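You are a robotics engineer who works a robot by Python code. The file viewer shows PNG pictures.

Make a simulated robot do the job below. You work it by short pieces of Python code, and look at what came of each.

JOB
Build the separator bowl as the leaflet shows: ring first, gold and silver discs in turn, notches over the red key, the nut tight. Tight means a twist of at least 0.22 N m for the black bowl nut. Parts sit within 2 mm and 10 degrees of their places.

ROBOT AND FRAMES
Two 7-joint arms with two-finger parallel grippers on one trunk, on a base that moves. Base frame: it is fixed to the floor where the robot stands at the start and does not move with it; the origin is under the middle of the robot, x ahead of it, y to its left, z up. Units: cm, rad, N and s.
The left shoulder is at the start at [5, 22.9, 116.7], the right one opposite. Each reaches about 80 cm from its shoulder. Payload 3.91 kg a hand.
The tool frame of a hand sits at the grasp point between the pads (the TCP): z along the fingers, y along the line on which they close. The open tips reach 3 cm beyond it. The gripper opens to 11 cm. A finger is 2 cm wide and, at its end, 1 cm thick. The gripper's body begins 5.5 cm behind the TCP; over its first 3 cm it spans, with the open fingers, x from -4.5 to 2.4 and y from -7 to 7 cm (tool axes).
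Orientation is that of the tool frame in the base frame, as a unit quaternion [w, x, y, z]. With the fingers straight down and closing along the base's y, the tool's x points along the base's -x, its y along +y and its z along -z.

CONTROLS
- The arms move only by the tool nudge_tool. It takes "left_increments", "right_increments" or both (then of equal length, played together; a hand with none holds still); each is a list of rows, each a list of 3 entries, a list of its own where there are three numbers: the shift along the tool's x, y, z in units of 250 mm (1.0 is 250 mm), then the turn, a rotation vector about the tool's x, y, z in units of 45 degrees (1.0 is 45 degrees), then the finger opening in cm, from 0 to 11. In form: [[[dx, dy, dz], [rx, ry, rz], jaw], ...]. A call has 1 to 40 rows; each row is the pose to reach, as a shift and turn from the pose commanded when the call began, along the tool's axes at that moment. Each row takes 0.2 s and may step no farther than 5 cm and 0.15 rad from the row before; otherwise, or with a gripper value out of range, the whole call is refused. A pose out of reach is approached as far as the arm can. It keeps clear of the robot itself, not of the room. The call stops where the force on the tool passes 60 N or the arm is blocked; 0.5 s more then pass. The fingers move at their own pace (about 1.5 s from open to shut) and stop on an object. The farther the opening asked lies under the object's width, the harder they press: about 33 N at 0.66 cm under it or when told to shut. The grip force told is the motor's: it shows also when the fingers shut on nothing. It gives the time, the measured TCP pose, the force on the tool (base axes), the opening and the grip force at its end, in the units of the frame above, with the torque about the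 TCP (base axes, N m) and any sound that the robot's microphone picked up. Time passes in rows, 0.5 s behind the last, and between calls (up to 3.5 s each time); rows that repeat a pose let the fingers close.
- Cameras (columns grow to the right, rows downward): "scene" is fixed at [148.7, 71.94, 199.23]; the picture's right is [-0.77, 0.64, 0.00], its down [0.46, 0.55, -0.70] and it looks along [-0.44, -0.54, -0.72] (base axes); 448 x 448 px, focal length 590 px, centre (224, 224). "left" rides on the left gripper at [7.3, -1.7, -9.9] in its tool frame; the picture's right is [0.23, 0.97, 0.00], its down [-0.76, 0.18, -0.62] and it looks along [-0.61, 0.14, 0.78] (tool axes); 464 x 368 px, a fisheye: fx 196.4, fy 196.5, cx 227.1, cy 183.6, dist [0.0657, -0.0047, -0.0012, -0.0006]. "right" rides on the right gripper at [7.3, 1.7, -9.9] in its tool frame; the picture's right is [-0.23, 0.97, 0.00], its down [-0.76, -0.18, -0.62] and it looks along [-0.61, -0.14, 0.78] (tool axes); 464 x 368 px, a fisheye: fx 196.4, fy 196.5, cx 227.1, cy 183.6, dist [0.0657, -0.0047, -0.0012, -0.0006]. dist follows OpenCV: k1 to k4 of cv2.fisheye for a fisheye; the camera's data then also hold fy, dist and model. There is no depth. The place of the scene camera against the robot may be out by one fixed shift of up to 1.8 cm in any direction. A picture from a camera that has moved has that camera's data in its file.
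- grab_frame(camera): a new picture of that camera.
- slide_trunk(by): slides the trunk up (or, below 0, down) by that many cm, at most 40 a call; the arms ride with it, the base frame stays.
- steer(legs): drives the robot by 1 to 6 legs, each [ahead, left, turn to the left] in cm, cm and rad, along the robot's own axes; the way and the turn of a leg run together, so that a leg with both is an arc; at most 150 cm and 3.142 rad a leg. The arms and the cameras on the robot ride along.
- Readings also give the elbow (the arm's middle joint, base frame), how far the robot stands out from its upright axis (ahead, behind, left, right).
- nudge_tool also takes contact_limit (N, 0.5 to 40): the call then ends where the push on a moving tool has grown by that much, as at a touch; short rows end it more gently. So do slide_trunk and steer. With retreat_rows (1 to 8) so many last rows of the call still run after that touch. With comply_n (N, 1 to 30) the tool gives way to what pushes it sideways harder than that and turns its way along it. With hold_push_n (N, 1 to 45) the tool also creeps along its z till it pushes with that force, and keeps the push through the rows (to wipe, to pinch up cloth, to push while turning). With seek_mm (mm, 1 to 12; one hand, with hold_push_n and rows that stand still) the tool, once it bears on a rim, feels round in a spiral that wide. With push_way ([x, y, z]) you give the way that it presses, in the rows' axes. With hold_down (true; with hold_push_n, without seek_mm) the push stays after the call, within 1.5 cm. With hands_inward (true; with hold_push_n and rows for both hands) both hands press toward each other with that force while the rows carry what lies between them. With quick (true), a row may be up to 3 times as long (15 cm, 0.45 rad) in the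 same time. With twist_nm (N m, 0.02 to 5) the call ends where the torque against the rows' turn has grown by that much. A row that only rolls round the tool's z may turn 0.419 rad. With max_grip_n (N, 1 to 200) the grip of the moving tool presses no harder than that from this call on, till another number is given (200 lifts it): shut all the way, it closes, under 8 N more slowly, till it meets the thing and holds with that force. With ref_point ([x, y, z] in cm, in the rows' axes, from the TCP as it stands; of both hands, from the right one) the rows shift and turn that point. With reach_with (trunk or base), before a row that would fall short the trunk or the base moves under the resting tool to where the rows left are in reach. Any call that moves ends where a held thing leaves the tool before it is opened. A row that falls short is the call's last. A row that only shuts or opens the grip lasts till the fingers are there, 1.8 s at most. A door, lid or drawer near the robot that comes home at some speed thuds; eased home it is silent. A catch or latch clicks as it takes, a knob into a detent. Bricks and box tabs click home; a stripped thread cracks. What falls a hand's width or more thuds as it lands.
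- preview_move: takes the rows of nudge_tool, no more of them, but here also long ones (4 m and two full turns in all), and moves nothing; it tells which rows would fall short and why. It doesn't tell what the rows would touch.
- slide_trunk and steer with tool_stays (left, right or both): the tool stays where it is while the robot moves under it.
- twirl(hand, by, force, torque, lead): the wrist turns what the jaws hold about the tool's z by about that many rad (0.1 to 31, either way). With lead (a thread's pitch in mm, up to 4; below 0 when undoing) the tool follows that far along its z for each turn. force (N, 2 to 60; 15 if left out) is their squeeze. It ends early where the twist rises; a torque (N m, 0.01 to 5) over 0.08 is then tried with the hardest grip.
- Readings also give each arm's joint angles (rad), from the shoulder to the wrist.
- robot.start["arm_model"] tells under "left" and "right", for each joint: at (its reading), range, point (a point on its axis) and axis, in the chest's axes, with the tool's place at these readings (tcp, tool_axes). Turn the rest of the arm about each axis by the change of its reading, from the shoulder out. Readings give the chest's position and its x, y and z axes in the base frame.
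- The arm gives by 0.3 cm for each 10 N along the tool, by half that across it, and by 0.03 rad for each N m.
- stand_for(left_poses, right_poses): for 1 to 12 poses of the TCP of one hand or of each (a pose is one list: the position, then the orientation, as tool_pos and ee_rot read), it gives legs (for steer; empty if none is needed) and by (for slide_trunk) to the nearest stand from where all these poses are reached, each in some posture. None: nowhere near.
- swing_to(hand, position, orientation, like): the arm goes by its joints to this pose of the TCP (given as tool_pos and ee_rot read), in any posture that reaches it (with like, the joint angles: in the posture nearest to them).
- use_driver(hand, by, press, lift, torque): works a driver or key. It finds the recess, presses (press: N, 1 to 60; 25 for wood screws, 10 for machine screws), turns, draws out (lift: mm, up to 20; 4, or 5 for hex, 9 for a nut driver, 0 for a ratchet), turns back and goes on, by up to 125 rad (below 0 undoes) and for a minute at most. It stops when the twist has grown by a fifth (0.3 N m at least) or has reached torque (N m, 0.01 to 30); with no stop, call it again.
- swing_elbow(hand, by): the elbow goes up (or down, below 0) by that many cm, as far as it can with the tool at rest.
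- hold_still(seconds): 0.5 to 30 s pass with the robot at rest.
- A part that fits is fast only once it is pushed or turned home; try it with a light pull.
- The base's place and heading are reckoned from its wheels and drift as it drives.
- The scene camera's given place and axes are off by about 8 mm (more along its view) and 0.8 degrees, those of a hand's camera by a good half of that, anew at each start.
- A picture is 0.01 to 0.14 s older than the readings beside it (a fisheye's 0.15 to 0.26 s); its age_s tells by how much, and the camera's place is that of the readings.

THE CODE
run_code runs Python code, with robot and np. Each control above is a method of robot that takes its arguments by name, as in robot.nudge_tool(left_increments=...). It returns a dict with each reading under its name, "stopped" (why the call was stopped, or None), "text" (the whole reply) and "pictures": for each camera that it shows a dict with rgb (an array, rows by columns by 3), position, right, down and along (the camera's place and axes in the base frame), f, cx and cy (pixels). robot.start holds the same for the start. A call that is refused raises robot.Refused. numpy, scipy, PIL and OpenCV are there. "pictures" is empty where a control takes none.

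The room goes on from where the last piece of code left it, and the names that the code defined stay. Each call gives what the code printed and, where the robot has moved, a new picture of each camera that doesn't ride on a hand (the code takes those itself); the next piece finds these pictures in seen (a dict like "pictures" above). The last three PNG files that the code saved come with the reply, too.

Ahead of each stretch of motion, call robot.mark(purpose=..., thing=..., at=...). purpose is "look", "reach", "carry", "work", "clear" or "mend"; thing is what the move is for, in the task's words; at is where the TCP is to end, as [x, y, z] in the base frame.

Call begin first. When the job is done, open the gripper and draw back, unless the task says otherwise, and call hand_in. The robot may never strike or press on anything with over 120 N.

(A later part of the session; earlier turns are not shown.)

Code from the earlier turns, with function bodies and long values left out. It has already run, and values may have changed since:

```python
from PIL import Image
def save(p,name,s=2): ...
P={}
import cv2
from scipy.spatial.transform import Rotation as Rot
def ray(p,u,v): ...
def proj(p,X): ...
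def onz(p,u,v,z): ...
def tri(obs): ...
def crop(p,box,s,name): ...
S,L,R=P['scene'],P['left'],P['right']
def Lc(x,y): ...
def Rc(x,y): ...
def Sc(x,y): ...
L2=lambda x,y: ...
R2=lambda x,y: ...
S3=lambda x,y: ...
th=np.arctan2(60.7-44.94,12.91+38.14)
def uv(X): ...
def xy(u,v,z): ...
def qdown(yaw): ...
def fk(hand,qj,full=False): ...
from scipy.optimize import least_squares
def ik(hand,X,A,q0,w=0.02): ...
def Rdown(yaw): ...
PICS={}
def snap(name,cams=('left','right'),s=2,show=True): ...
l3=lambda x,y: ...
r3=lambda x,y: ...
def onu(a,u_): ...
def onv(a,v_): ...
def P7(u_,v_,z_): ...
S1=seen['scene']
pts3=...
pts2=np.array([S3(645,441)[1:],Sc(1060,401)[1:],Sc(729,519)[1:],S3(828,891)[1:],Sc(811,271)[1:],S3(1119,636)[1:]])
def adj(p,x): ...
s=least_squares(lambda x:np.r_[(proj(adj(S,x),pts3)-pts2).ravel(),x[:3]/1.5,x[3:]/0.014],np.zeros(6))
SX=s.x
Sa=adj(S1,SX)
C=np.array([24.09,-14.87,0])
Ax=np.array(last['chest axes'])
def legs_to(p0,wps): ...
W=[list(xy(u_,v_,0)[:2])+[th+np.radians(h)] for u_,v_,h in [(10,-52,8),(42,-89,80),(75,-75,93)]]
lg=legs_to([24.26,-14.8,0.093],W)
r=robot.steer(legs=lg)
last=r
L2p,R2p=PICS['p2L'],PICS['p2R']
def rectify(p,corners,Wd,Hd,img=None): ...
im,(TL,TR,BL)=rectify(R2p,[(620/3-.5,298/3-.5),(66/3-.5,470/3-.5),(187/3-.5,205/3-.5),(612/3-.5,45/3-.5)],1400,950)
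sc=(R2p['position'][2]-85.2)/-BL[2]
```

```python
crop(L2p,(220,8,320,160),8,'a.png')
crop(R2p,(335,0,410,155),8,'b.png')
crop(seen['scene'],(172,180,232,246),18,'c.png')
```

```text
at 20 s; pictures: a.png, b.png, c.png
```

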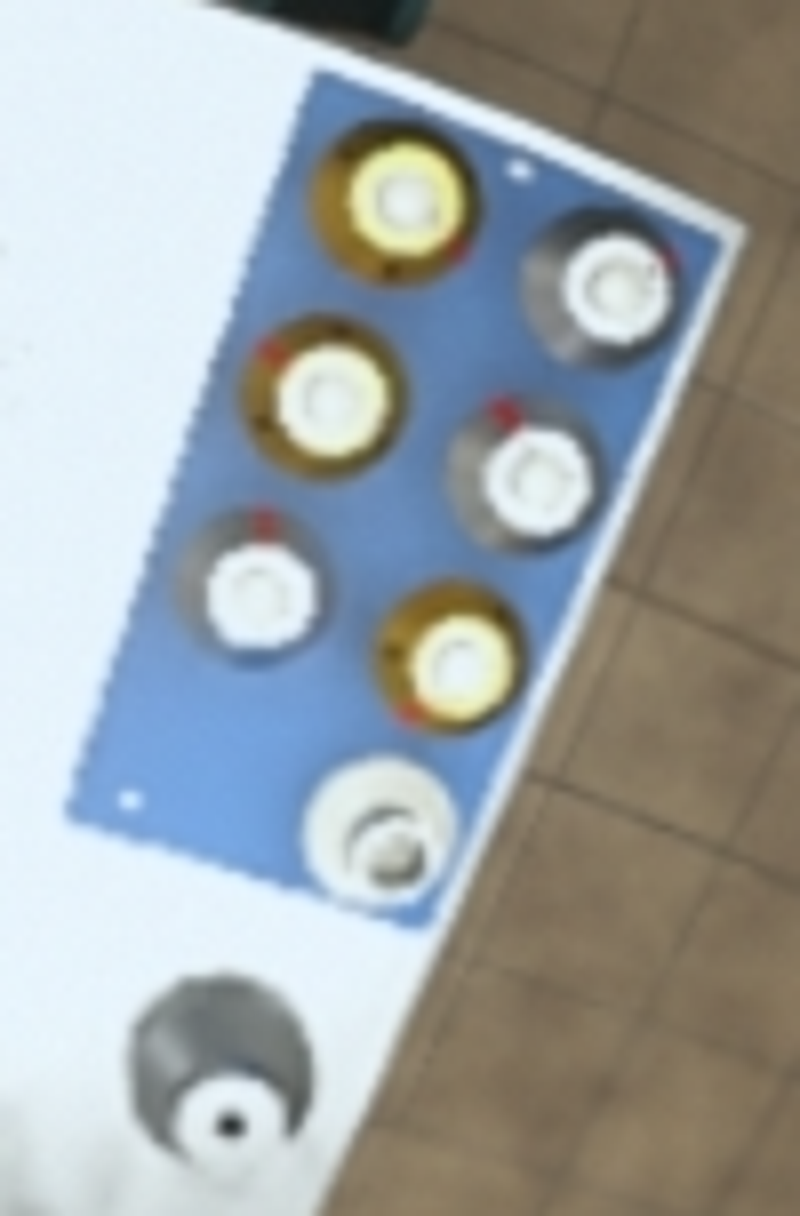

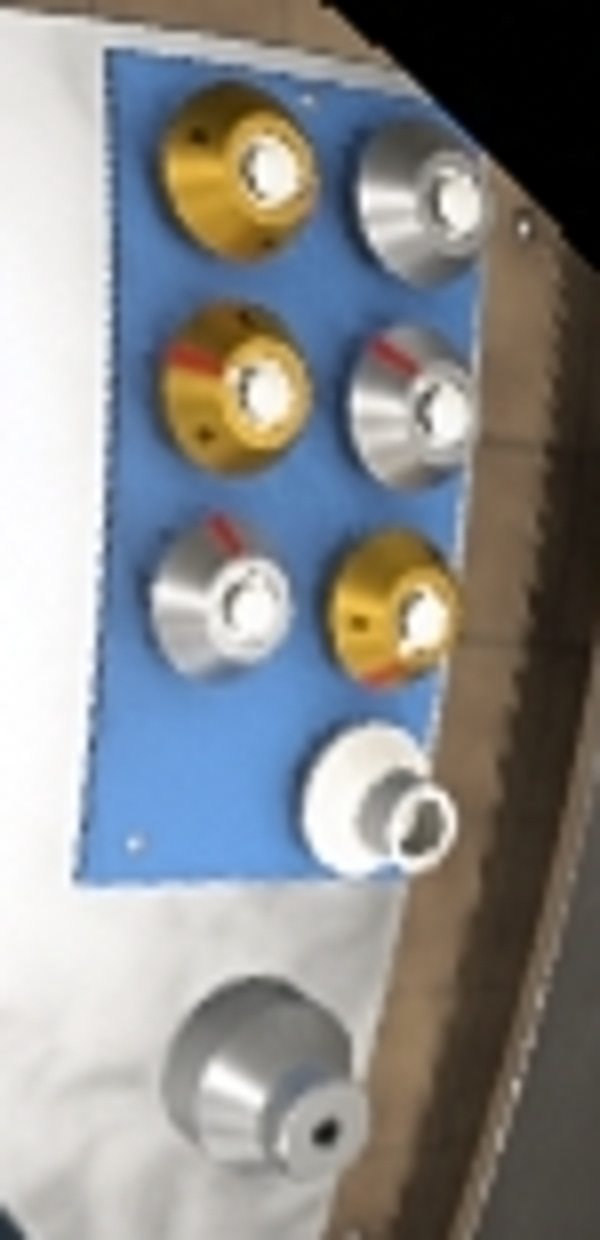

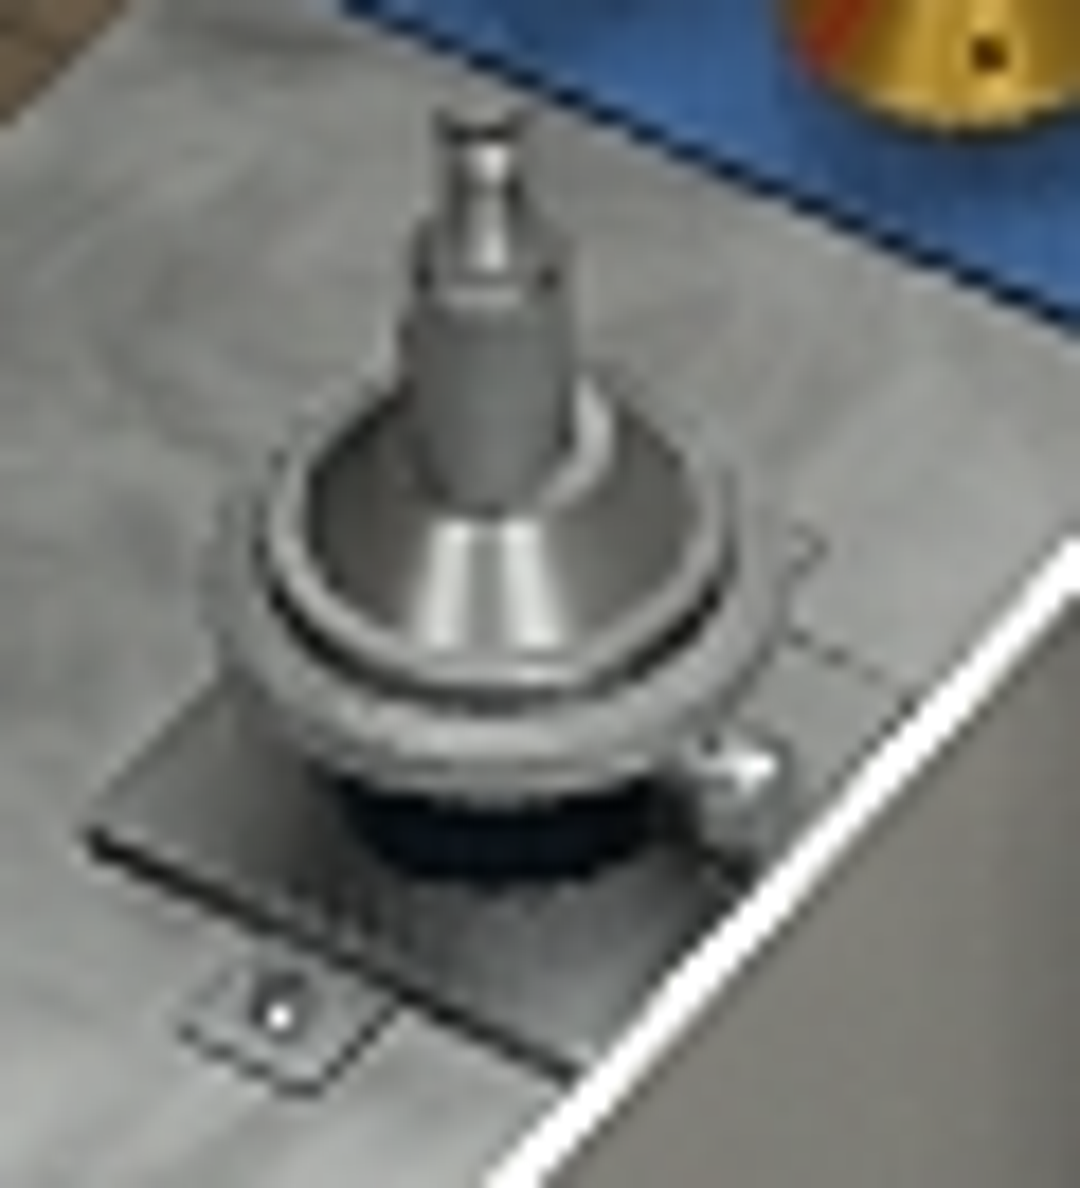

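```python
for c,k in(('left','p0L'),('right','p0R'),('scene','S')): P[c]['cam']=c; PICS[k]=P[c]
STAND={'p0L':0,'p0R':0,'p1L':1,'p1R':1}
OBS=[]
def ob(pt,key,x,y,box=(0,0),s=1,sig=0.5): OBS.append((pt,key,box[0]+x/s-.5,box[1]+y/s-.5,sig))
def obs(key,box,s,sig=0.5,**kw):
    for k,(x,y) in kw.items(): ob(k,key,x,y,box,s,sig)
obs('p0L',(70,85),6,hood=(794,291),ms1=(633,391),mcA=(677,427),mcB=(610,131),cR=(83,211),cL=(1092,71),g3a=(421,222),g1a=(234,416),ring=(738,732))
obs('p0R',(190,85),6,hood=(972,363),mcB=(703,252),cR=(70,527),cL=(1120,44),g3a=(535,418),g3b=(454,467),g1a=(326,680),g2a=(421,610))
obs('S',(170,135),7,hood=(1060,401),ms1=(729,519),mcA=(738,575),mcC=(112,298),mcB=(928,343),g3b=(624,290),g1a=(293,241),g1b=(190,252),g2b=(397,335))
obs('S',(0,0),3,nut=(828,891),cL=(1119,636),cR=(645,441))
obs('p1L',(0,0),3,hood=(833,164),ms1=(693,241),ms2=(380,193),mcA=(711,268),mcB=(718,79),mcC=(385,281),cR=(352,99),cL=(974,101),ring=(696,485),nut=(829,507),plA=(490,358),plB=(587,356))
obs('p1R',(0,0),3,hood=(1211,143),ms1=(1078,248),ms2=(738,293),mcA=(1098,268),mcB=(1064,71),mcC=(764,385),cR=(664,194),ring=(1099,481),nut=(1214,457),g3b=(924,159),g2a=(895,265))
obs('p2L',(220,8),8,hood=(232,1125),ms1=(131,799),ms2=(520,168),mcA=(66,817),mcB=(430,932),mcC=(315,68),cR=(748,229),g1a=(392,270),g2a=(340,329),g2b=(263,423),g3b=(393,652),g3a=(499,612))
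obs('p2L',(0,0),3,ring=(478,273),cL=(760,522))
obs('p2L',(165,20),14,plA=(770,262),plB=(658,665),plC=(330,150),plD=(232,575))
obs('p2R',(335,0),8,hood=(325,1131),ms1=(135,843),ms2=(308,100),mcA=(78,884),mcC=(107,48),g1a=(267,243),g1b=(200,135),g2a=(247,318),g2b=(206,433),g3b=(359,622))
obs('p2R',(0,0),3,ring=(818,341),nut=(811,478),cL=(1119,489))
obs('p2R',(275,25),14,plC=(180,215),plD=(207,692))
def Rq(q): return Rot.from_quat([q[1],q[2],q[3],q[0]]).as_matrix()
CAL={'left':np.zeros(6),'right':np.zeros(6),'scene':np.zeros(6)}; BD={0:np.zeros(3),1:np.zeros(3)}
def cam(key,CAL_=None,BD_=None):
    p=PICS[key]; CAL_=CAL_ or CAL; BD_=BD_ or BD
    x=CAL_[p['cam']]; A=np.c_[p['right'],p['down'],p['along']]
    u_,_,vt=np.linalg.svd(A);A=u_@vt
    o=p['position']+A@x[:3]; A=A@Rot.from_rotvec(x[3:]).as_matrix()
    if key in STAND:
        b=BD_[STAND[key]]; Rz=Rot.from_euler('z',b[2]).as_matrix(); c0=np.array([70,-10,0.])
        o=Rz@(o-c0)+c0+[b[0],b[1],0];A=Rz@A
    q=dict(p);q['position']=o;q['right'],q['down'],q['along']=A.T
    return q
PT={}
def ba(extra=None,verbose=True):
    global CAL,BD,PT
    names=sorted({o[0] for o in OBS if sum(1 for b in OBS if b[0]==o[0])>1})
    for n in names:
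        if n not in PT: PT[n]=tri([(cam(o[1]),o[2],o[3]) for o in OBS if o[0]==n])[0]
    keys=sorted({o[1] for o in OBS}); G={k:[o for o in OBS if o[1]==k and o[0] in names] for k in keys}
    def un(x): return {'left':x[:6],'right':x[6:12],'scene':x[12:18]},{0:x[18:21],1:x[21:24]},dict(zip(names,x[24:].reshape(-1,3)))
    def f(x):
        C_,B_,P_=un(x); res=[]
        for k in keys:
            g=G[k]; res.append(((proj(cam(k,C_,B_),[P_[o[0]] for o in g])-[o[2:4] for o in g])/np.array([[o[4]] for o in g])).ravel())
        res+= [x[:3]/.3,x[3:6]/.006,x[6:9]/.3,x[9:12]/.006,x[12:15]/8,x[15:18]/.05,x[18:24]/[5,5,.1,5,5,.1]]
        return np.concatenate(res)
    s=least_squares(f,np.r_[CAL['left'],CAL['right'],CAL['scene'],BD[0],BD[1],np.ravel([PT[n] for n in names])],loss='soft_l1',x_scale='jac')
    CAL,BD,P_=un(s.x);PT.update(P_)
    sd=np.sqrt(np.diag(np.linalg.inv(s.jac.T@s.jac)))
    if verbose:
        with np.printoptions(precision=3):
            print('rms',np.sqrt(np.mean(s.fun**2)));print(CAL,BD);print('sd',sd[:12])
        for i,n in enumerate(names): print(n,PT[n],uv(PT[n]),sd[24+3*i:27+3*i])
        for o in OBS:
            if o[0] in names:
                e=proj(cam(o[1]),PT[o[0]])[0]-o[2:4]
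                if np.linalg.norm(e)>1: print('  big',o[:2],e)
ba()
```

```text
rms 3.495299520452251
{'left': array([-0.031, -0.336, -0.003,  0.001, -0.006,  0.002]), 'right': array([ 0.095,  0.216, -0.043, -0.004,  0.012,  0.002]), 'scene': array([ 9.794, -0.051,  2.841, -0.004, -0.03 , -0.038])} {0: array([-1.915,  1.208,  0.063]), 1: array([-2.455,  0.933,  0.056])}
sd [0.27  0.378 0.234 0.004 0.006 0.005 0.283 0.334 0.242 0.004 0.006 0.004]
cL [40.97 11.31 86.68] [42.48 -1.28 86.68] [0.75 0.53 0.68]
cR [ 58.6  -36.03  86.65] [ 45.36 -51.71  86.65] [0.55 0.48 0.7 ]
g1a [ 67.22 -25.52  89.37] [ 56.7  -44.22  89.37] [0.46 0.39 0.64]
g1b [ 70.92 -27.48  89.47] [ 59.66 -47.17  89.47] [0.51 0.47 0.76]
g2a [ 65.   -20.72  87.76] [ 55.99 -38.97  87.76] [0.49 0.4  0.66]
g2b [ 67.18 -18.68  89.41] [ 58.68 -37.67  89.41] [0.47 0.37 0.67]
g3a [ 54.45 -15.68  89.16] [ 47.4  -31.05  89.16] [0.65 0.43 0.75]
g3b [ 56.52 -17.73  86.67] [ 48.78 -33.62  86.67] [0.57 0.43 0.71]
hood [51.93  1.82 92.83] [ 50.15 -13.58  92.83] [0.62 0.44 0.58]
mcA [63.4  -2.44 87.08] [ 59.86 -21.04  87.08] [0.5  0.39 0.66]
mcB [48.97 -7.87 87.17] [ 44.47 -21.96  87.17] [0.64 0.41 0.66]
mcC [ 73.46 -29.56  86.95] [ 61.47 -49.91  86.95] [0.42 0.41 0.68]
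ms1 [61.88 -4.75 87.29] [ 57.73 -22.79  87.29] [0.52 0.38 0.65]
ms2 [ 65.96 -31.48  87.23] [ 53.74 -49.54  87.23] [0.48 0.44 0.69]
nut [80.69 18.15 88.02] [82.45 -6.46 88.02] [0.43 0.53 0.66]
plA [ 77.75 -18.21  87.47] [ 68.92 -40.33  87.47] [0.44 0.37 0.85]
plB [ 74.89 -10.01  86.58] [ 68.61 -31.66  86.58] [0.45 0.37 0.85]
plC [ 86.17 -15.01  87.17] [ 77.9  -39.76  87.17] [0.36 0.34 0.8 ]
plD [83.11 -6.86 87.03] [ 77.39 -31.07  87.03] [0.39 0.35 0.82]
ring [84.18  4.6  86.67] [ 81.79 -20.44  86.67] [0.39 0.4  0.65]
  big ('cL', 'p0L') [-1.19 -0.16]
  big ('g3b', 'p0R') [ 3.21 -5.29]
  big ('mcB', 'p1R') [-1.19  0.12]
  big ('g2a', 'p1R') [-3.27  4.37]
  big ('g2a', 'p2L') [ 0.27 10.71]
  big ('g3b', 'p2L') [ 7.86 -3.66]
  big ('g3a', 'p2L') [-3.15 12.63]
  big ('g2a', 'p2R') [-0.07 10.1 ]
  big ('g3b', 'p2R') [ 1.2  -6.62]
at 20 s; pictures: none, as the robot has not moved
```

```python
OBS=[o for o in OBS if o[0] not in('g2a','g3a','g3b','g1a','g1b','g2b')]
ba()
def tool2base(key,X):
    p=PICS[key]; return p['tcp']+np.atleast_2d(X)@Rq(p['q']).T
def overlay(key,box,s,name,curves=(),pts=(),gamma=1.0):
    p=cam(key); im=PICS[key]['rgb'][box[1]:box[3],box[0]:box[2]]
    if gamma!=1: im=(255*(im/255.)**gamma).astype(np.uint8)
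    im=cv2.resize(im,None,fx=s,fy=s,interpolation=cv2.INTER_CUBIC).copy()
    for cu in curves:
        a=((proj(p,cu)+.5-box[:2])*s).round().astype(np.int32)
        for b in a: cv2.circle(im,(int(b[0]),int(b[1])),1,(0,255,0),-1)
    for X in pts:
        b=((proj(p,X)[0]+.5-box[:2])*s).round(); cv2.drawMarker(im,(int(b[0]),int(b[1])),(255,0,255),cv2.MARKER_CROSS,12,1)
    Image.fromarray(im).save(name)
def fing(key,w=11):
    out=[]
    for sg in(-1,1):
        t=np.linspace(0,1,25)[:,None]
        for a,b in [((-1,w/2,-5.5),(-1,w/2,3)),((1,w/2,-5.5),(1,w/2,3)),((-1,w/2,3),(1,w/2,3)),((1,w/2,3),(1,w/2+1,3))]:
            out.append(tool2base(key,(np.array(a)*(1-t)+np.array(b)*t)*[1,sg,1]))
    return out
overlay('p2L',(70,110,370,260),5,'a.png',fing('p2L'),gamma=.6)
overlay('p2R',(90,110,390,260),5,'b.png',fing('p2R'),gamma=.6)
```

```text
rms 0.6217232425166728
{'left': array([-0.056, -0.302,  0.041,  0.   , -0.007,  0.001]), 'right': array([ 0.106,  0.184, -0.097, -0.007,  0.01 ,  0.002]), 'scene': array([ 9.93 ,  0.821,  2.246,  0.   , -0.03 , -0.038])} {0: array([-2.091,  1.465,  0.064]), 1: array([-2.612,  1.127,  0.056])}
sd [0.275 0.358 0.24  0.004 0.006 0.004 0.288 0.313 0.253 0.005 0.006 0.004]
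cL [40.88 11.52 86.51] [42.46 -1.05 86.51] [0.78 0.54 0.71]
cR [ 58.56 -35.95  86.62] [ 45.35 -51.62  86.62] [0.57 0.49 0.73]
hood [51.87  2.   92.69] [ 50.15 -13.39  92.69] [0.64 0.45 0.61]
mcA [63.39 -2.28 86.91] [ 59.89 -20.88  86.91] [0.52 0.4  0.69]
mcB [48.91 -7.72 87.08] [ 44.46 -21.81  87.08] [0.66 0.42 0.68]
mcC [ 73.47 -29.47  86.82] [ 61.51 -49.84  86.82] [0.42 0.42 0.71]
ms1 [61.85 -4.59 87.14] [ 57.75 -22.64  87.14] [0.53 0.39 0.68]
ms2 [ 65.94 -31.41  87.  ] [ 53.74 -49.46  87.  ] [0.49 0.44 0.73]
nut [80.75 18.42 87.81] [82.59 -6.22 87.81] [0.43 0.56 0.68]
plA [ 77.77 -18.1   87.29] [ 68.97 -40.23  87.29] [0.45 0.37 0.86]
plB [74.91 -9.87 86.37] [ 68.67 -31.53  86.37] [0.46 0.38 0.88]
plC [ 86.22 -14.89  86.97] [ 77.99 -39.66  86.97] [0.36 0.34 0.85]
plD [83.16 -6.72 86.83] [ 77.47 -30.95  86.83] [0.39 0.36 0.87]
ring [84.24  4.8  86.5 ] [ 81.91 -20.26  86.5 ] [0.4  0.42 0.68]
  big ('cL', 'p0L') [-1.09 -0.15]
  big ('mcB', 'p1R') [-1.05  0.19]
at 20 s; pictures: a.png, b.png
```

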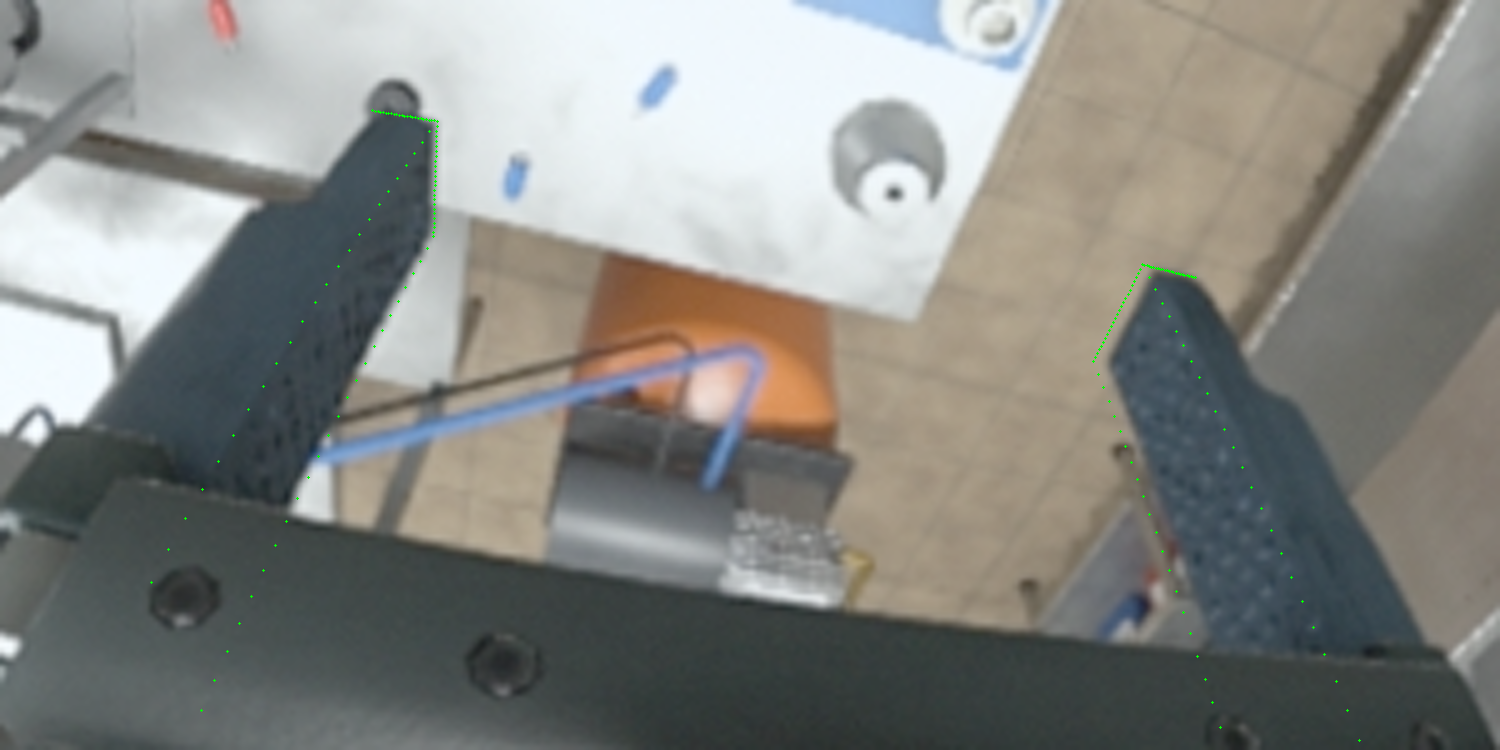

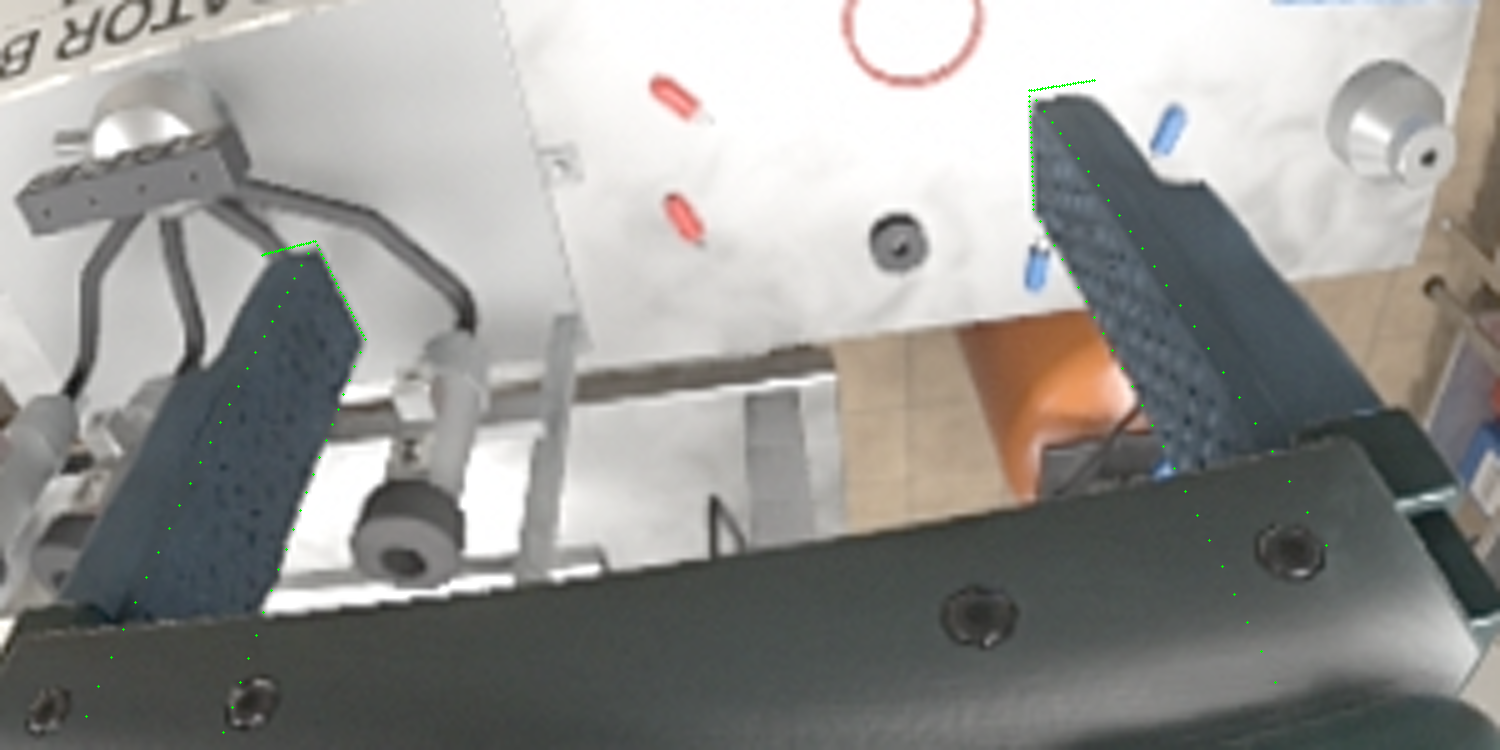

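```python
FO={'left':[],'right':[]}
def fo(hand,box,s,items):
    for n,(x,y) in items: FO[hand].append((n,box[0]+x/s-.5,box[1]+y/s-.5))
fo('left',(70,110),5,[(('f',1,-1,10.98),(437,125)),(('f',-1,-1,10.98),(434,232)),(('f',1,1,10.98),(1156,271)),(('f',-1,1,10.98),(1110,362))])
fo('left',(0,0),3,[(('s',1,-1),(321,689)),(('s',0,-1),(513,729)),(('s',0,1),(949,775)),(('s',1,1),(1070,777))])
fo('right',(90,110),5,[(('f',1,-1,11),(317,249)),(('f',-1,-1,11),(364,340)),(('f',1,1,11),(1032,103)),(('f',-1,1,11),(1033,210)),(('s',1,-1),(47,711)),(('s',0,-1),(252,701)),(('s',0,1),(979,615)),(('s',1,1),(1290,551))])
GP=np.array([0.97,3.0,0.0,2.4,-6.3,2.5,5.0]); GP0=GP.copy(); GPS=np.array([.05,.05,.05,.3,1,2,2])
def gpt(n,g):
    if n[0]=='f': return [n[1]*g[0],n[2]*(n[3]/2+g[2]),g[1]]
    return [g[3],n[2]*g[5+n[1]],g[4]]
def ba(verbose=True):
    global CAL,BD,PT,GP
    names=sorted({o[0] for o in OBS if sum(1 for b in OBS if b[0]==o[0])>1})
    for n in names:
        if n not in PT: PT[n]=tri([(cam(o[1]),o[2],o[3]) for o in OBS if o[0]==n])[0]
    keys=sorted({o[1] for o in OBS}); G={k:[o for o in OBS if o[1]==k and o[0] in names] for k in keys}
    def un(x): return {'left':x[:6],'right':x[6:12],'scene':x[12:18]},{0:x[18:21],1:x[21:24]},x[24:31],dict(zip(names,x[31:].reshape(-1,3)))
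    def fres(C_,g_):
        return [((proj(cam(k,C_),tool2base(k,[gpt(o[0],g_) for o in FO[h]]))-[o[1:] for o in FO[h]])).ravel() for h,k in(('left','p2L'),('right','p2R'))]
    def f(x):
        C_,B_,g_,P_=un(x); res=[]
        for k in keys:
            g=G[k]; res.append(((proj(cam(k,C_,B_),[P_[o[0]] for o in g])-[o[2:4] for o in g])/np.array([[o[4]] for o in g])).ravel())
        res+=[a/.5 for a in fres(C_,g_)]
        res+= [x[:3]/.3,x[3:6]/.006,x[6:9]/.3,x[9:12]/.006,x[12:15]/8,x[15:18]/.05,x[18:24]/[5,5,.1,5,5,.1],(g_-GP0)/GPS]
        return np.concatenate(res)
    s=least_squares(f,np.r_[CAL['left'],CAL['right'],CAL['scene'],BD[0],BD[1],GP,np.ravel([PT[n] for n in names])],loss='soft_l1',x_scale='jac')
    CAL,BD,GP,P_=un(s.x);PT.update(P_)
    sd=np.sqrt(np.diag(np.linalg.inv(s.jac.T@s.jac)))
    if verbose:
        with np.printoptions(precision=3):
            print('rms',np.sqrt(np.mean(s.fun**2)));print(CAL,BD,GP);print('sd',sd[:12])
        print(fres(CAL,GP))
        for i,n in enumerate(names): print(n,PT[n],sd[31+3*i:34+3*i])
        for o in OBS:
            if o[0] in names:
                e=proj(cam(o[1]),PT[o[0]])[0]-o[2:4]
                if np.linalg.norm(e)>1: print('  big',o[:2],e)
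ba()
for k in ('p0L','p1L','p2L','p0R','p1R','p2R'):
    p=PICS[k];A=Rq(p['q'])
    with np.printoptions(precision=4): print(k,A.T@(p['position']-p['tcp']),A.T@p['along'],A.T@p['right'])
print(last['right_tool_pos'],last['right_ee_rot'])
```

```text
rms 0.6275948766317658
{'left': array([-0.277, -0.332,  0.323,  0.003, -0.003,  0.002]), 'right': array([ 0.084,  0.083, -0.126, -0.009,  0.009, -0.001]), 'scene': array([10.131,  0.998,  2.32 ,  0.   , -0.031, -0.041])} {0: array([-2.109,  1.372,  0.063]), 1: array([-2.611,  1.095,  0.056])} [ 0.922  2.995  0.024  2.279 -6.246  2.495  4.557]
sd [0.04  0.065 0.141 0.004 0.003 0.002 0.037 0.067 0.142 0.004 0.002 0.002]
[array([ 0.39, -0.02,  0.23,  0.33, -0.  ,  0.11, -0.11, -0.09, -0.03,
        0.02, -0.12, -0.13,  0.05, -0.01, -0.12,  0.03]), array([ 0.11,  0.04, -0.06, -0.08,  0.1 , -0.29,  0.63,  0.02,  0.14,
        0.12, -0.17,  0.34, -0.38, -0.03,  0.08, -0.22])]
cL [40.86 11.46 86.33] [0.32 0.27 0.4 ]
cR [ 58.59 -36.06  86.33] [0.22 0.22 0.39]
hood [51.85  1.94 92.51] [0.25 0.22 0.32]
mcA [63.36 -2.31 86.67] [0.19 0.21 0.37]
mcB [48.9  -7.78 86.86] [0.26 0.21 0.37]
mcC [ 73.53 -29.52  86.54] [0.15 0.21 0.37]
ms1 [61.84 -4.63 86.91] [0.19 0.2  0.36]
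ms2 [ 65.98 -31.47  86.7 ] [0.18 0.21 0.4 ]
nut [80.71 18.48 87.61] [0.18 0.32 0.41]
plA [ 77.79 -18.1   87.  ] [0.24 0.22 0.71]
plB [74.9  -9.89 86.16] [0.22 0.23 0.71]
plC [ 86.25 -14.9   86.64] [0.14 0.19 0.53]
plD [83.15 -6.7  86.48] [0.16 0.21 0.55]
ring [84.22  4.81 86.24] [0.15 0.23 0.4 ]
  big ('cL', 'p0L') [-1.04 -0.26]
  big ('nut', 'p1L') [0.96 0.58]
  big ('mcA', 'p1R') [-1.07  0.08]
  big ('mcB', 'p1R') [-1.12  0.5 ]
Traceback (most recent call last):
  File "code15", line 42, in <module>
    p=PICS[k];A=Rq(p['q'])
                   ~^^^^^
KeyError: 'q'
at 20 s; pictures: none, as the robot has not moved
```

```python
for k in ('p1L','p2L','p1R','p2R'):
    p=PICS[k];A=Rq(p['q'])
    with np.printoptions(precision=4): print(k,A.T@(p['position']-p['tcp']),A.T@p['along'],A.T@p['right'])
HD=np.arctan2(0.9118,-0.4107); CH=np.array(last['chest position']); AX=np.array(last['chest axes'])
def rb(X): return AX@(np.array(X)-[CH[0],CH[1],0])   # base -> robot frame (z absolute)
def br(x,y,z): return AX.T@np.array([x,y,z])+[CH[0],CH[1],0]
def Rt(yaw,tilt=0):  # yaw rel. robot heading (deg), tilt: fingers lean away from the camera side (deg)
    return Rot.from_euler('z',HD+np.radians(yaw)).as_matrix()@Rot.from_euler('y',-np.radians(tilt)).as_matrix()@Rdown(0)
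def ikb(hand,X,A,q0,cz=None):
    c=np.array(last['chest position'],float)
    if cz is not None:c[2]=cz
    ax=np.array(last['chest axes'])
    return ik(hand,ax@(np.array(X)-c),ax@A,np.array(q0))
BOWL=(PT['plA']+PT['plB']+PT['plC']+PT['plD'])/4
for n in ('ring','nut','hood','cR','mcA','mcB','mcC'): print(n,rb(PT[n]))
print('bowl',BOWL,rb(BOWL))
p=cam('p2R'); im,(TL,TR,BL)=rectify(p,[(620/3-.5,298/3-.5),(66/3-.5,470/3-.5),(187/3-.5,205/3-.5),(612/3-.5,45/3-.5)],14,9)
sc=(p['position'][2]-86.6)/-BL[2]
for X in (TL,TR,BL): print('leaflet',rb(p['position']+sc*X))
q0=np.array(last['right_joint angles'])
for tg,yaw,tilt in [((40,-12,118),0,0),((38,-14,118),20,20),((36,-16,125),20,20)]:
  for seed in ([1.8,0.6,-1.7,1.5,1.7,-1.5,-1],[1.8,0.6,-1.7,1.5,-1.4,1.5,-2],[1.2,0.6,-1.2,1.5,-1.4,1.5,-2]):
    qj,e=ikb('right',br(*tg),Rt(yaw,tilt),seed); print(tg,yaw,tilt,qj,round(e,2))
    print('    ',[list((fk('right',q0+(qj-q0)*t)[0]+[0,0,CH[2]]).round().astype(int).tolist()) for t in np.linspace(0,1,7)])
```

```text
p1L [ 7.2099 -1.7348 -9.87  ] [-0.605   0.1406  0.7837] [0.2285 0.9735 0.0018]
p2L [  7.4257  -1.6587 -10.0068] [-0.6083  0.1447  0.7804] [ 0.2283  0.9736 -0.0024]
p1R [ 7.4181  1.8443 -9.718 ] [-0.6094 -0.1413  0.7802] [-0.2277  0.9737 -0.0016]
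p2R [ 7.3284  1.7248 -9.5896] [-0.6081 -0.1414  0.781 ] [-0.2274  0.9738 -0.0006]
ring [ 49.91 -14.67  86.23]
nut [ 63.82 -17.09  87.61]
hood [60.6  16.03 92.5 ]
cR [23.17 25.48 86.33]
mcA [51.99  7.27 86.67]
mcB [52.94 22.71 86.85]
mcC [23.    9.18 86.54]
bowl [ 80.52 -12.39  86.57] [35.74 -4.23 86.57]
aspect 1.4577063644537327 [ 0.04  0.26 -0.96] [ 1.47  0.8  -0.96] [ 0.23 -0.23 -1.86]
leaflet [ 36.29 -27.56 111.73]
leaflet [ 33.61 -70.06 111.93]
leaflet [ 21.42 -26.66  86.6 ]
(40, -12, 118) 0 0 [ 2.17  0.61 -1.91  1.92  2.03 -1.44  1.19] 0.0
     [[37, -25, 129], [40, -26, 136], [45, -34, 143], [52, -38, 141], [58, -26, 132], [52, -12, 123], [40, -12, 118]]
(40, -12, 118) 0 0 [ 1.93  0.65 -1.63  1.92 -1.25  1.62 -1.87] 0.0
     [[37, -25, 129], [35, -36, 129], [35, -39, 124], [37, -35, 119], [40, -26, 118], [40, -17, 118], [40, -12, 118]]
(40, -12, 118) 0 0 [ 1.59  0.61 -1.22  1.92 -1.43  1.91 -1.8 ] 0.0
     [[37, -25, 129], [35, -36, 129], [34, -40, 124], [36, -37, 119], [38, -30, 116], [40, -20, 116], [40, -12, 118]]
(38, -14, 118) 20 20 [ 1.97  0.87 -1.61  2.27  1.63 -1.44  1.06] 0.0
     [[37, -25, 129], [39, -24, 134], [42, -28, 142], [47, -33, 143], [52, -28, 136], [48, -16, 126], [38, -14, 118]]
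(38, -14, 118) 20 20 [ 1.94  0.87 -1.58  2.27 -1.52  1.46 -2.08] 0.0
     [[37, -25, 129], [35, -35, 128], [34, -39, 124], [36, -35, 120], [38, -28, 118], [38, -19, 118], [38, -14, 118]]
(38, -14, 118) 20 20 [ 1.51  0.81 -1.11  2.27 -1.65  1.75 -2.08] 0.0
     [[37, -25, 129], [35, -35, 128], [34, -39, 124], [34, -37, 119], [37, -30, 116], [38, -22, 117], [38, -14, 118]]
(36, -16, 125) 20 20 [ 2.22  0.93 -1.62  2.23  1.88 -1.5   0.97] 0.0
     [[37, -25, 129], [39, -24, 136], [41, -29, 146], [45, -35, 148], [50, -30, 142], [47, -18, 133], [36, -16, 125]]
(36, -16, 125) 20 20 [ 2.06  0.93 -1.45  2.23 -1.31  1.6  -2.15] 0.0
     [[37, -25, 129], [35, -34, 130], [33, -38, 127], [34, -35, 124], [36, -29, 123], [37, -21, 124], [36, -16, 125]]
(36, -16, 125) 20 20 [ 1.66  0.83 -0.99  2.23 -1.43  1.87 -2.09] 0.0
     [[37, -25, 129], [35, -34, 129], [33, -38, 127], [33, -36, 123], [35, -30, 122], [36, -23, 123], [36, -16, 125]]
at 20 s; pictures: none, as the robot has not moved
```

```python
from scipy.interpolate import PchipInterpolator
from scipy.spatial.transform import Slerp
CMD={h:[np.array(last[h+'_tool_pos'],float),Rq(last[h+'_ee_rot']),11.0] for h in('left','right')}
def quat(A): q=Rot.from_matrix(A).as_quat(); return [float(q[3]),float(q[0]),float(q[1]),float(q[2])]
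def path(hand,wps,n=None,step=3.5,rstep=0.12):
    W=[CMD[hand]]+[list(w) for w in wps]
    Ps=np.array([w[0] for w in W]); Rs=Rot.from_matrix([w[1] for w in W]); J=np.array([w[2] for w in W],float)
    d=np.maximum(np.linalg.norm(np.diff(Ps,axis=0),axis=1)/step,(Rs[:-1].inv()*Rs[1:]).magnitude()/rstep)+1e-3
    s=np.r_[0,np.cumsum(d)]
    if n is None: n=int(min(40,max(2,np.ceil(s[-1]*1.2+1))))
    k=np.arange(n); v=np.minimum(1,np.minimum(k+1,n-k)/3.); t=np.minimum(np.cumsum(v)/v.sum()*s[-1],s[-1])
    Pi=PchipInterpolator(s,Ps)(t); Ri=Slerp(s,Rs)(t).as_matrix(); Ji=np.interp(t,s,J)
    return [(Pi[i],Ri[i],Ji[i]) for i in range(n)]
def rows(hand,pl):
    X0,A0,_=CMD[hand]; out=[]; prev=np.zeros(3)
    for X,A,j in pl:
        rv=Rot.from_matrix(A0.T@A).as_rotvec(); a=np.linalg.norm(rv)
        if a>1e-6:
            alt=rv*(1-2*np.pi/a)
            if np.linalg.norm(alt-prev)<np.linalg.norm(rv-prev): rv=alt
        prev=rv
        out.append([(A0.T@(X-X0)/25).tolist(),(rv/(np.pi/4)).tolist(),float(np.clip(j,0,11))])
    return out
LOG=[]
def report(r,hands):
    for h in hands:
        X=np.array(r[h+'_tool_pos']);A=Rq(r[h+'_ee_rot'])
        print(h,'at',rb(X),'err',rb(X)-rb(CMD[h][0]),'rot err deg',np.degrees(AX@Rot.from_matrix(A@CMD[h][1].T).as_rotvec()),'F',AX@r[h+'_ft_force'],'T',AX@r[h+'_torque'],'w',r[h+'_width'],r[h+'_finger_force'],'j',r[h+'_joint angles'],'elbow',rb(r[h+'_elbow']))
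    tx=r['text'].split('\n'); i=[k for k,l in enumerate(tx) if l.startswith('chest axes')][0]
    print('t',r['t'],'chest',r['chest position'],'stopped',r['stopped'],tx[i+1:])
def run(pls,**kw):
    global last
    r=robot.nudge_tool(**{h+'_increments':rows(h,pl) for h,pl in pls.items()},**kw); last=r; LOG.append(r)
    for h,pl in pls.items(): CMD[h]=list(pl[-1])
    report(r,pls)
    if r['stopped'] or 'hold_push_n' in kw or 'comply_n' in kw:
        for h in pls: CMD[h][0]=np.array(r[h+'_tool_pos'],float); CMD[h][1]=Rq(r[h+'_ee_rot'])
    return r
def go(hand,wps,n=None,step=3.5,rstep=0.12,**kw): return run({hand:path(hand,wps,n,step,rstep)},**kw)
def pre(hand,wps,**kw): print('preview',robot.preview_move(**{hand+'_increments':rows(hand,path(hand,wps,**kw))})['text'])
X,A=br(35,-17,124),Rt(20,20)
qj,e=ikb('right',X,A,[2.06,0.93,-1.45,2.23,-1.31,1.6,-2.15]);print(qj,e)
robot.mark(purpose='reach',thing='ring',at=[84.2,4.8,89.3])
r=robot.swing_to(hand='right',position=X.tolist(),orientation=quat(A),like=qj.tolist()); last=r
CMD['right']=[X,A,11.]; report(r,['right','left'])
snap('p3',('right',),s=3)
pre('right',[(br(36,-15,103),Rt(20,35),11)])
```

```text
[ 2.05  0.98 -1.45  2.28 -1.31  1.59 -2.15] 1.9883632362372886e-06
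right at [ 34.99 -17.04 124.1 ] err [-0.02 -0.05  0.09] rot err deg [ 0.09 -0.11 -0.29] F [-0.18  0.08  1.  ] T [-0.    0.04 -0.01] w 11.0 0.0 j [1.99, 0.969, -1.375, 2.286, -1.328, 1.625, -2.126] elbow [ 22.55 -47.48 134.04]
left at [ 41.46   5.13 137.08] err [ 0.03 -0.01 -0.02] rot err deg [0. 0. 0.] F [ 0.22  0.01 -0.6 ] T [ 0.02 -0.02  0.02] w 10.98 0.0 j [2.145, 0.284, -1.381, 1.328, 2.07, -2.009, 1.211] elbow [ 30.55  29.64 142.35]
t 24.5 chest [91.33, -46.68, 125.8] stopped None ['stops so far: 1']
preview right hand would fall short: row 6, 7, 8, 9 (row 6: joint 4 at its end (1 is at the shoulder); short by 3.0 cm and 0.035 rad; the last pose is in reach with the trunk moved by -20.0 cm; with reach_with the robot looks for a place from which the rows are in reach)
at 24 s; pictures: scene, p3R.png
```

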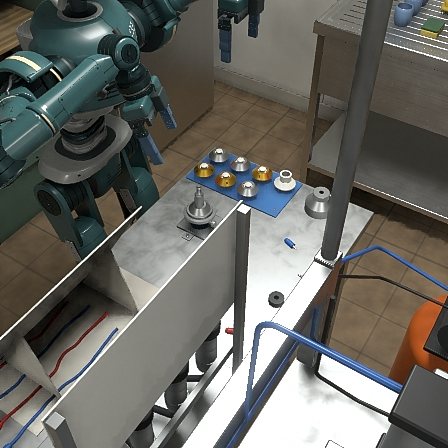

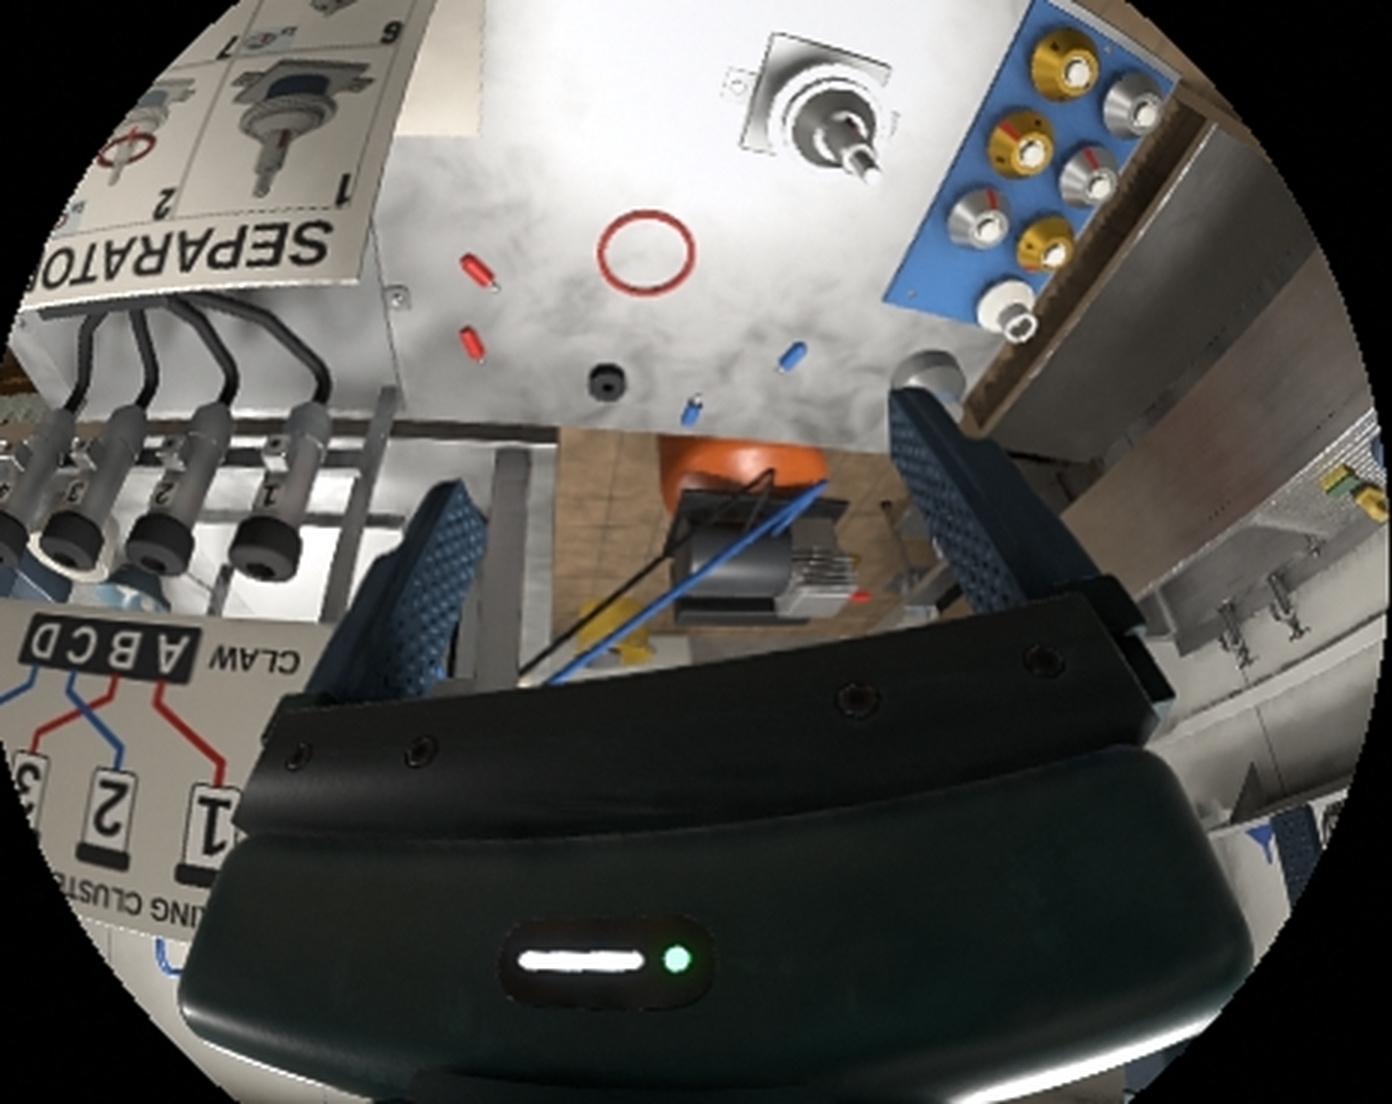

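```python
w=[(br(38.5,-14,104.5),Rt(20,20),11)]
pre('right',w)
go('right',w)
snap('p4',('right',),s=3)
for i in range(2):
    p=robot.grab_frame(camera='right')['pictures']['right'];print(p['position'],p['along'])
```

```text
preview every row is in reach
right at [ 38.24 -14.   104.49] err [-0.27 -0.01 -0.02] rot err deg [ 0.09  0.05 -0.28] F [-0.77  0.24  0.7 ] T [0.01 0.02 0.02] w 11.0 0.0 j [1.59, 0.876, -1.724, 2.318, -1.977, 1.307, -1.983] elbow [ 26.68 -45.54 125.71]
t 26.5 chest [91.38, -46.62, 125.57] stopped None ['stops so far: 1']
[ 94.24 -14.57 111.05] [-0.48  0.7  -0.53]
[ 94.24 -14.57 111.05] [-0.48  0.7  -0.53]
at 26 s; pictures: scene, p4R.png
```

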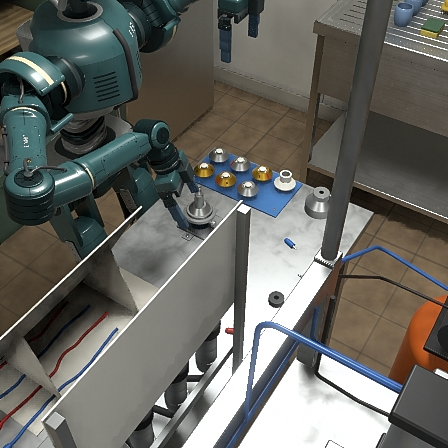

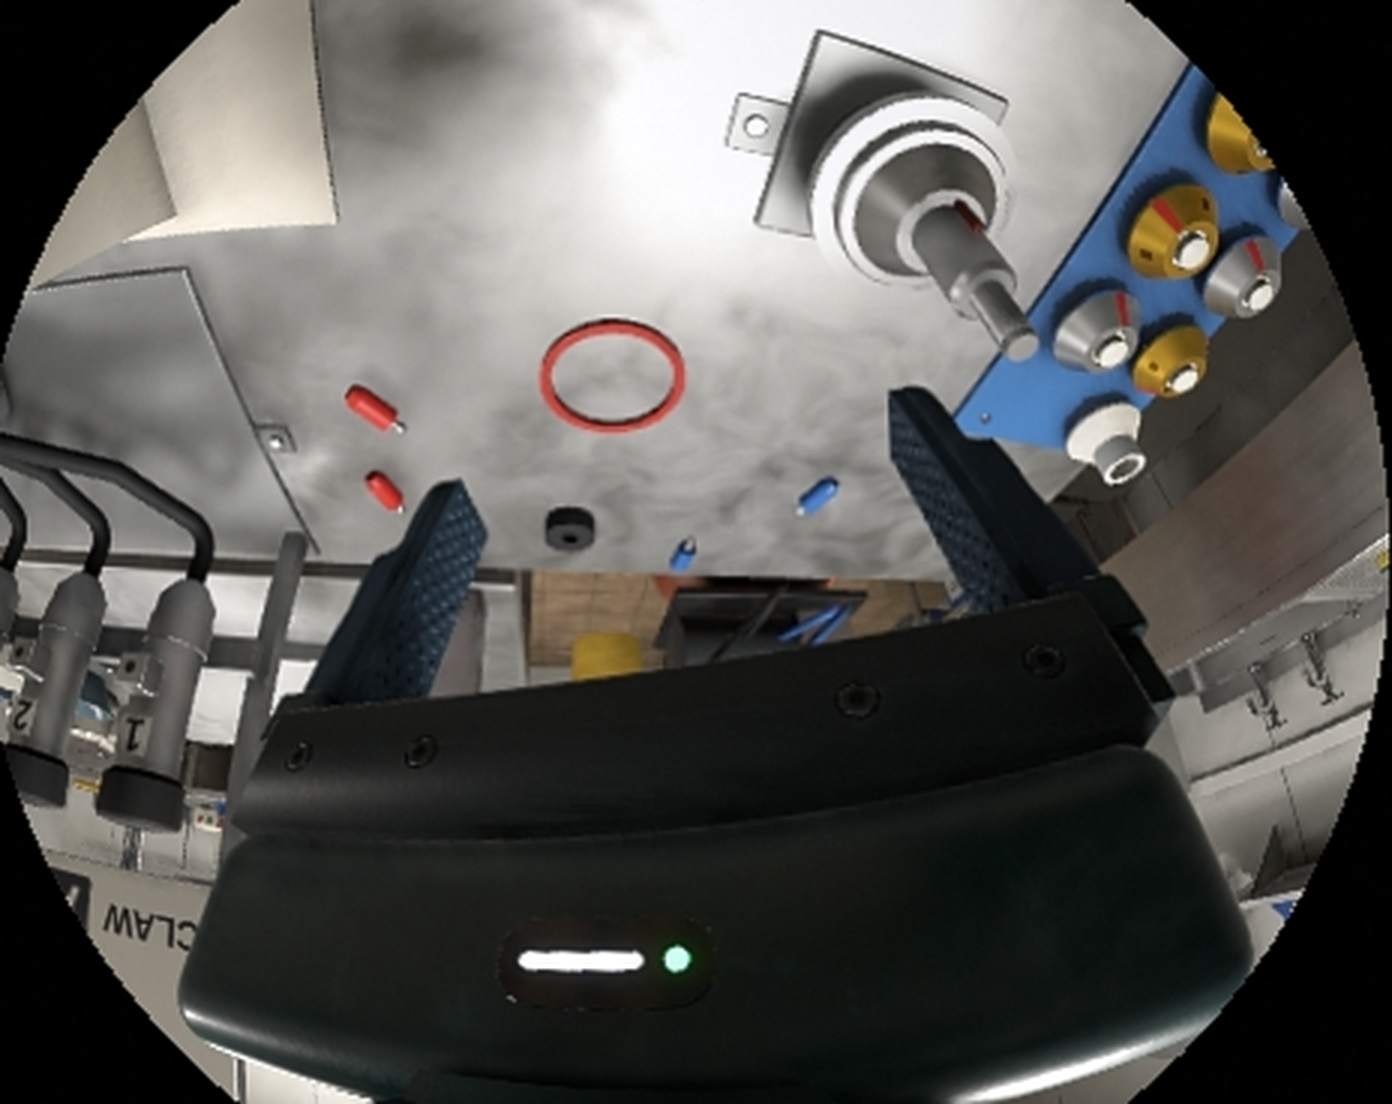

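```python
crop(PICS['p4R'],(235,5,355,130),9,'a.png')
crop(PICS['p3R'],(232,5,312,70),12,'b.png')
crop(PICS['p4R'],(170,95,240,195),10,'c.png')
p=PICS['p4R'];A=Rq(p['q']);print(A.T@(p['position']-p['tcp']))
p=PICS['p3R'];A=Rq(p['q']);print(A.T@(p['position']-p['tcp']))
print(robot.grab_frame(camera='right').keys())
```

```text
[ 7.28  1.69 -9.63]
[ 7.25  1.74 -9.69]
dict_keys(['stopped', 'text', 'taken', 'pictures'])
at 26 s; pictures: a.png, b.png, c.png
```

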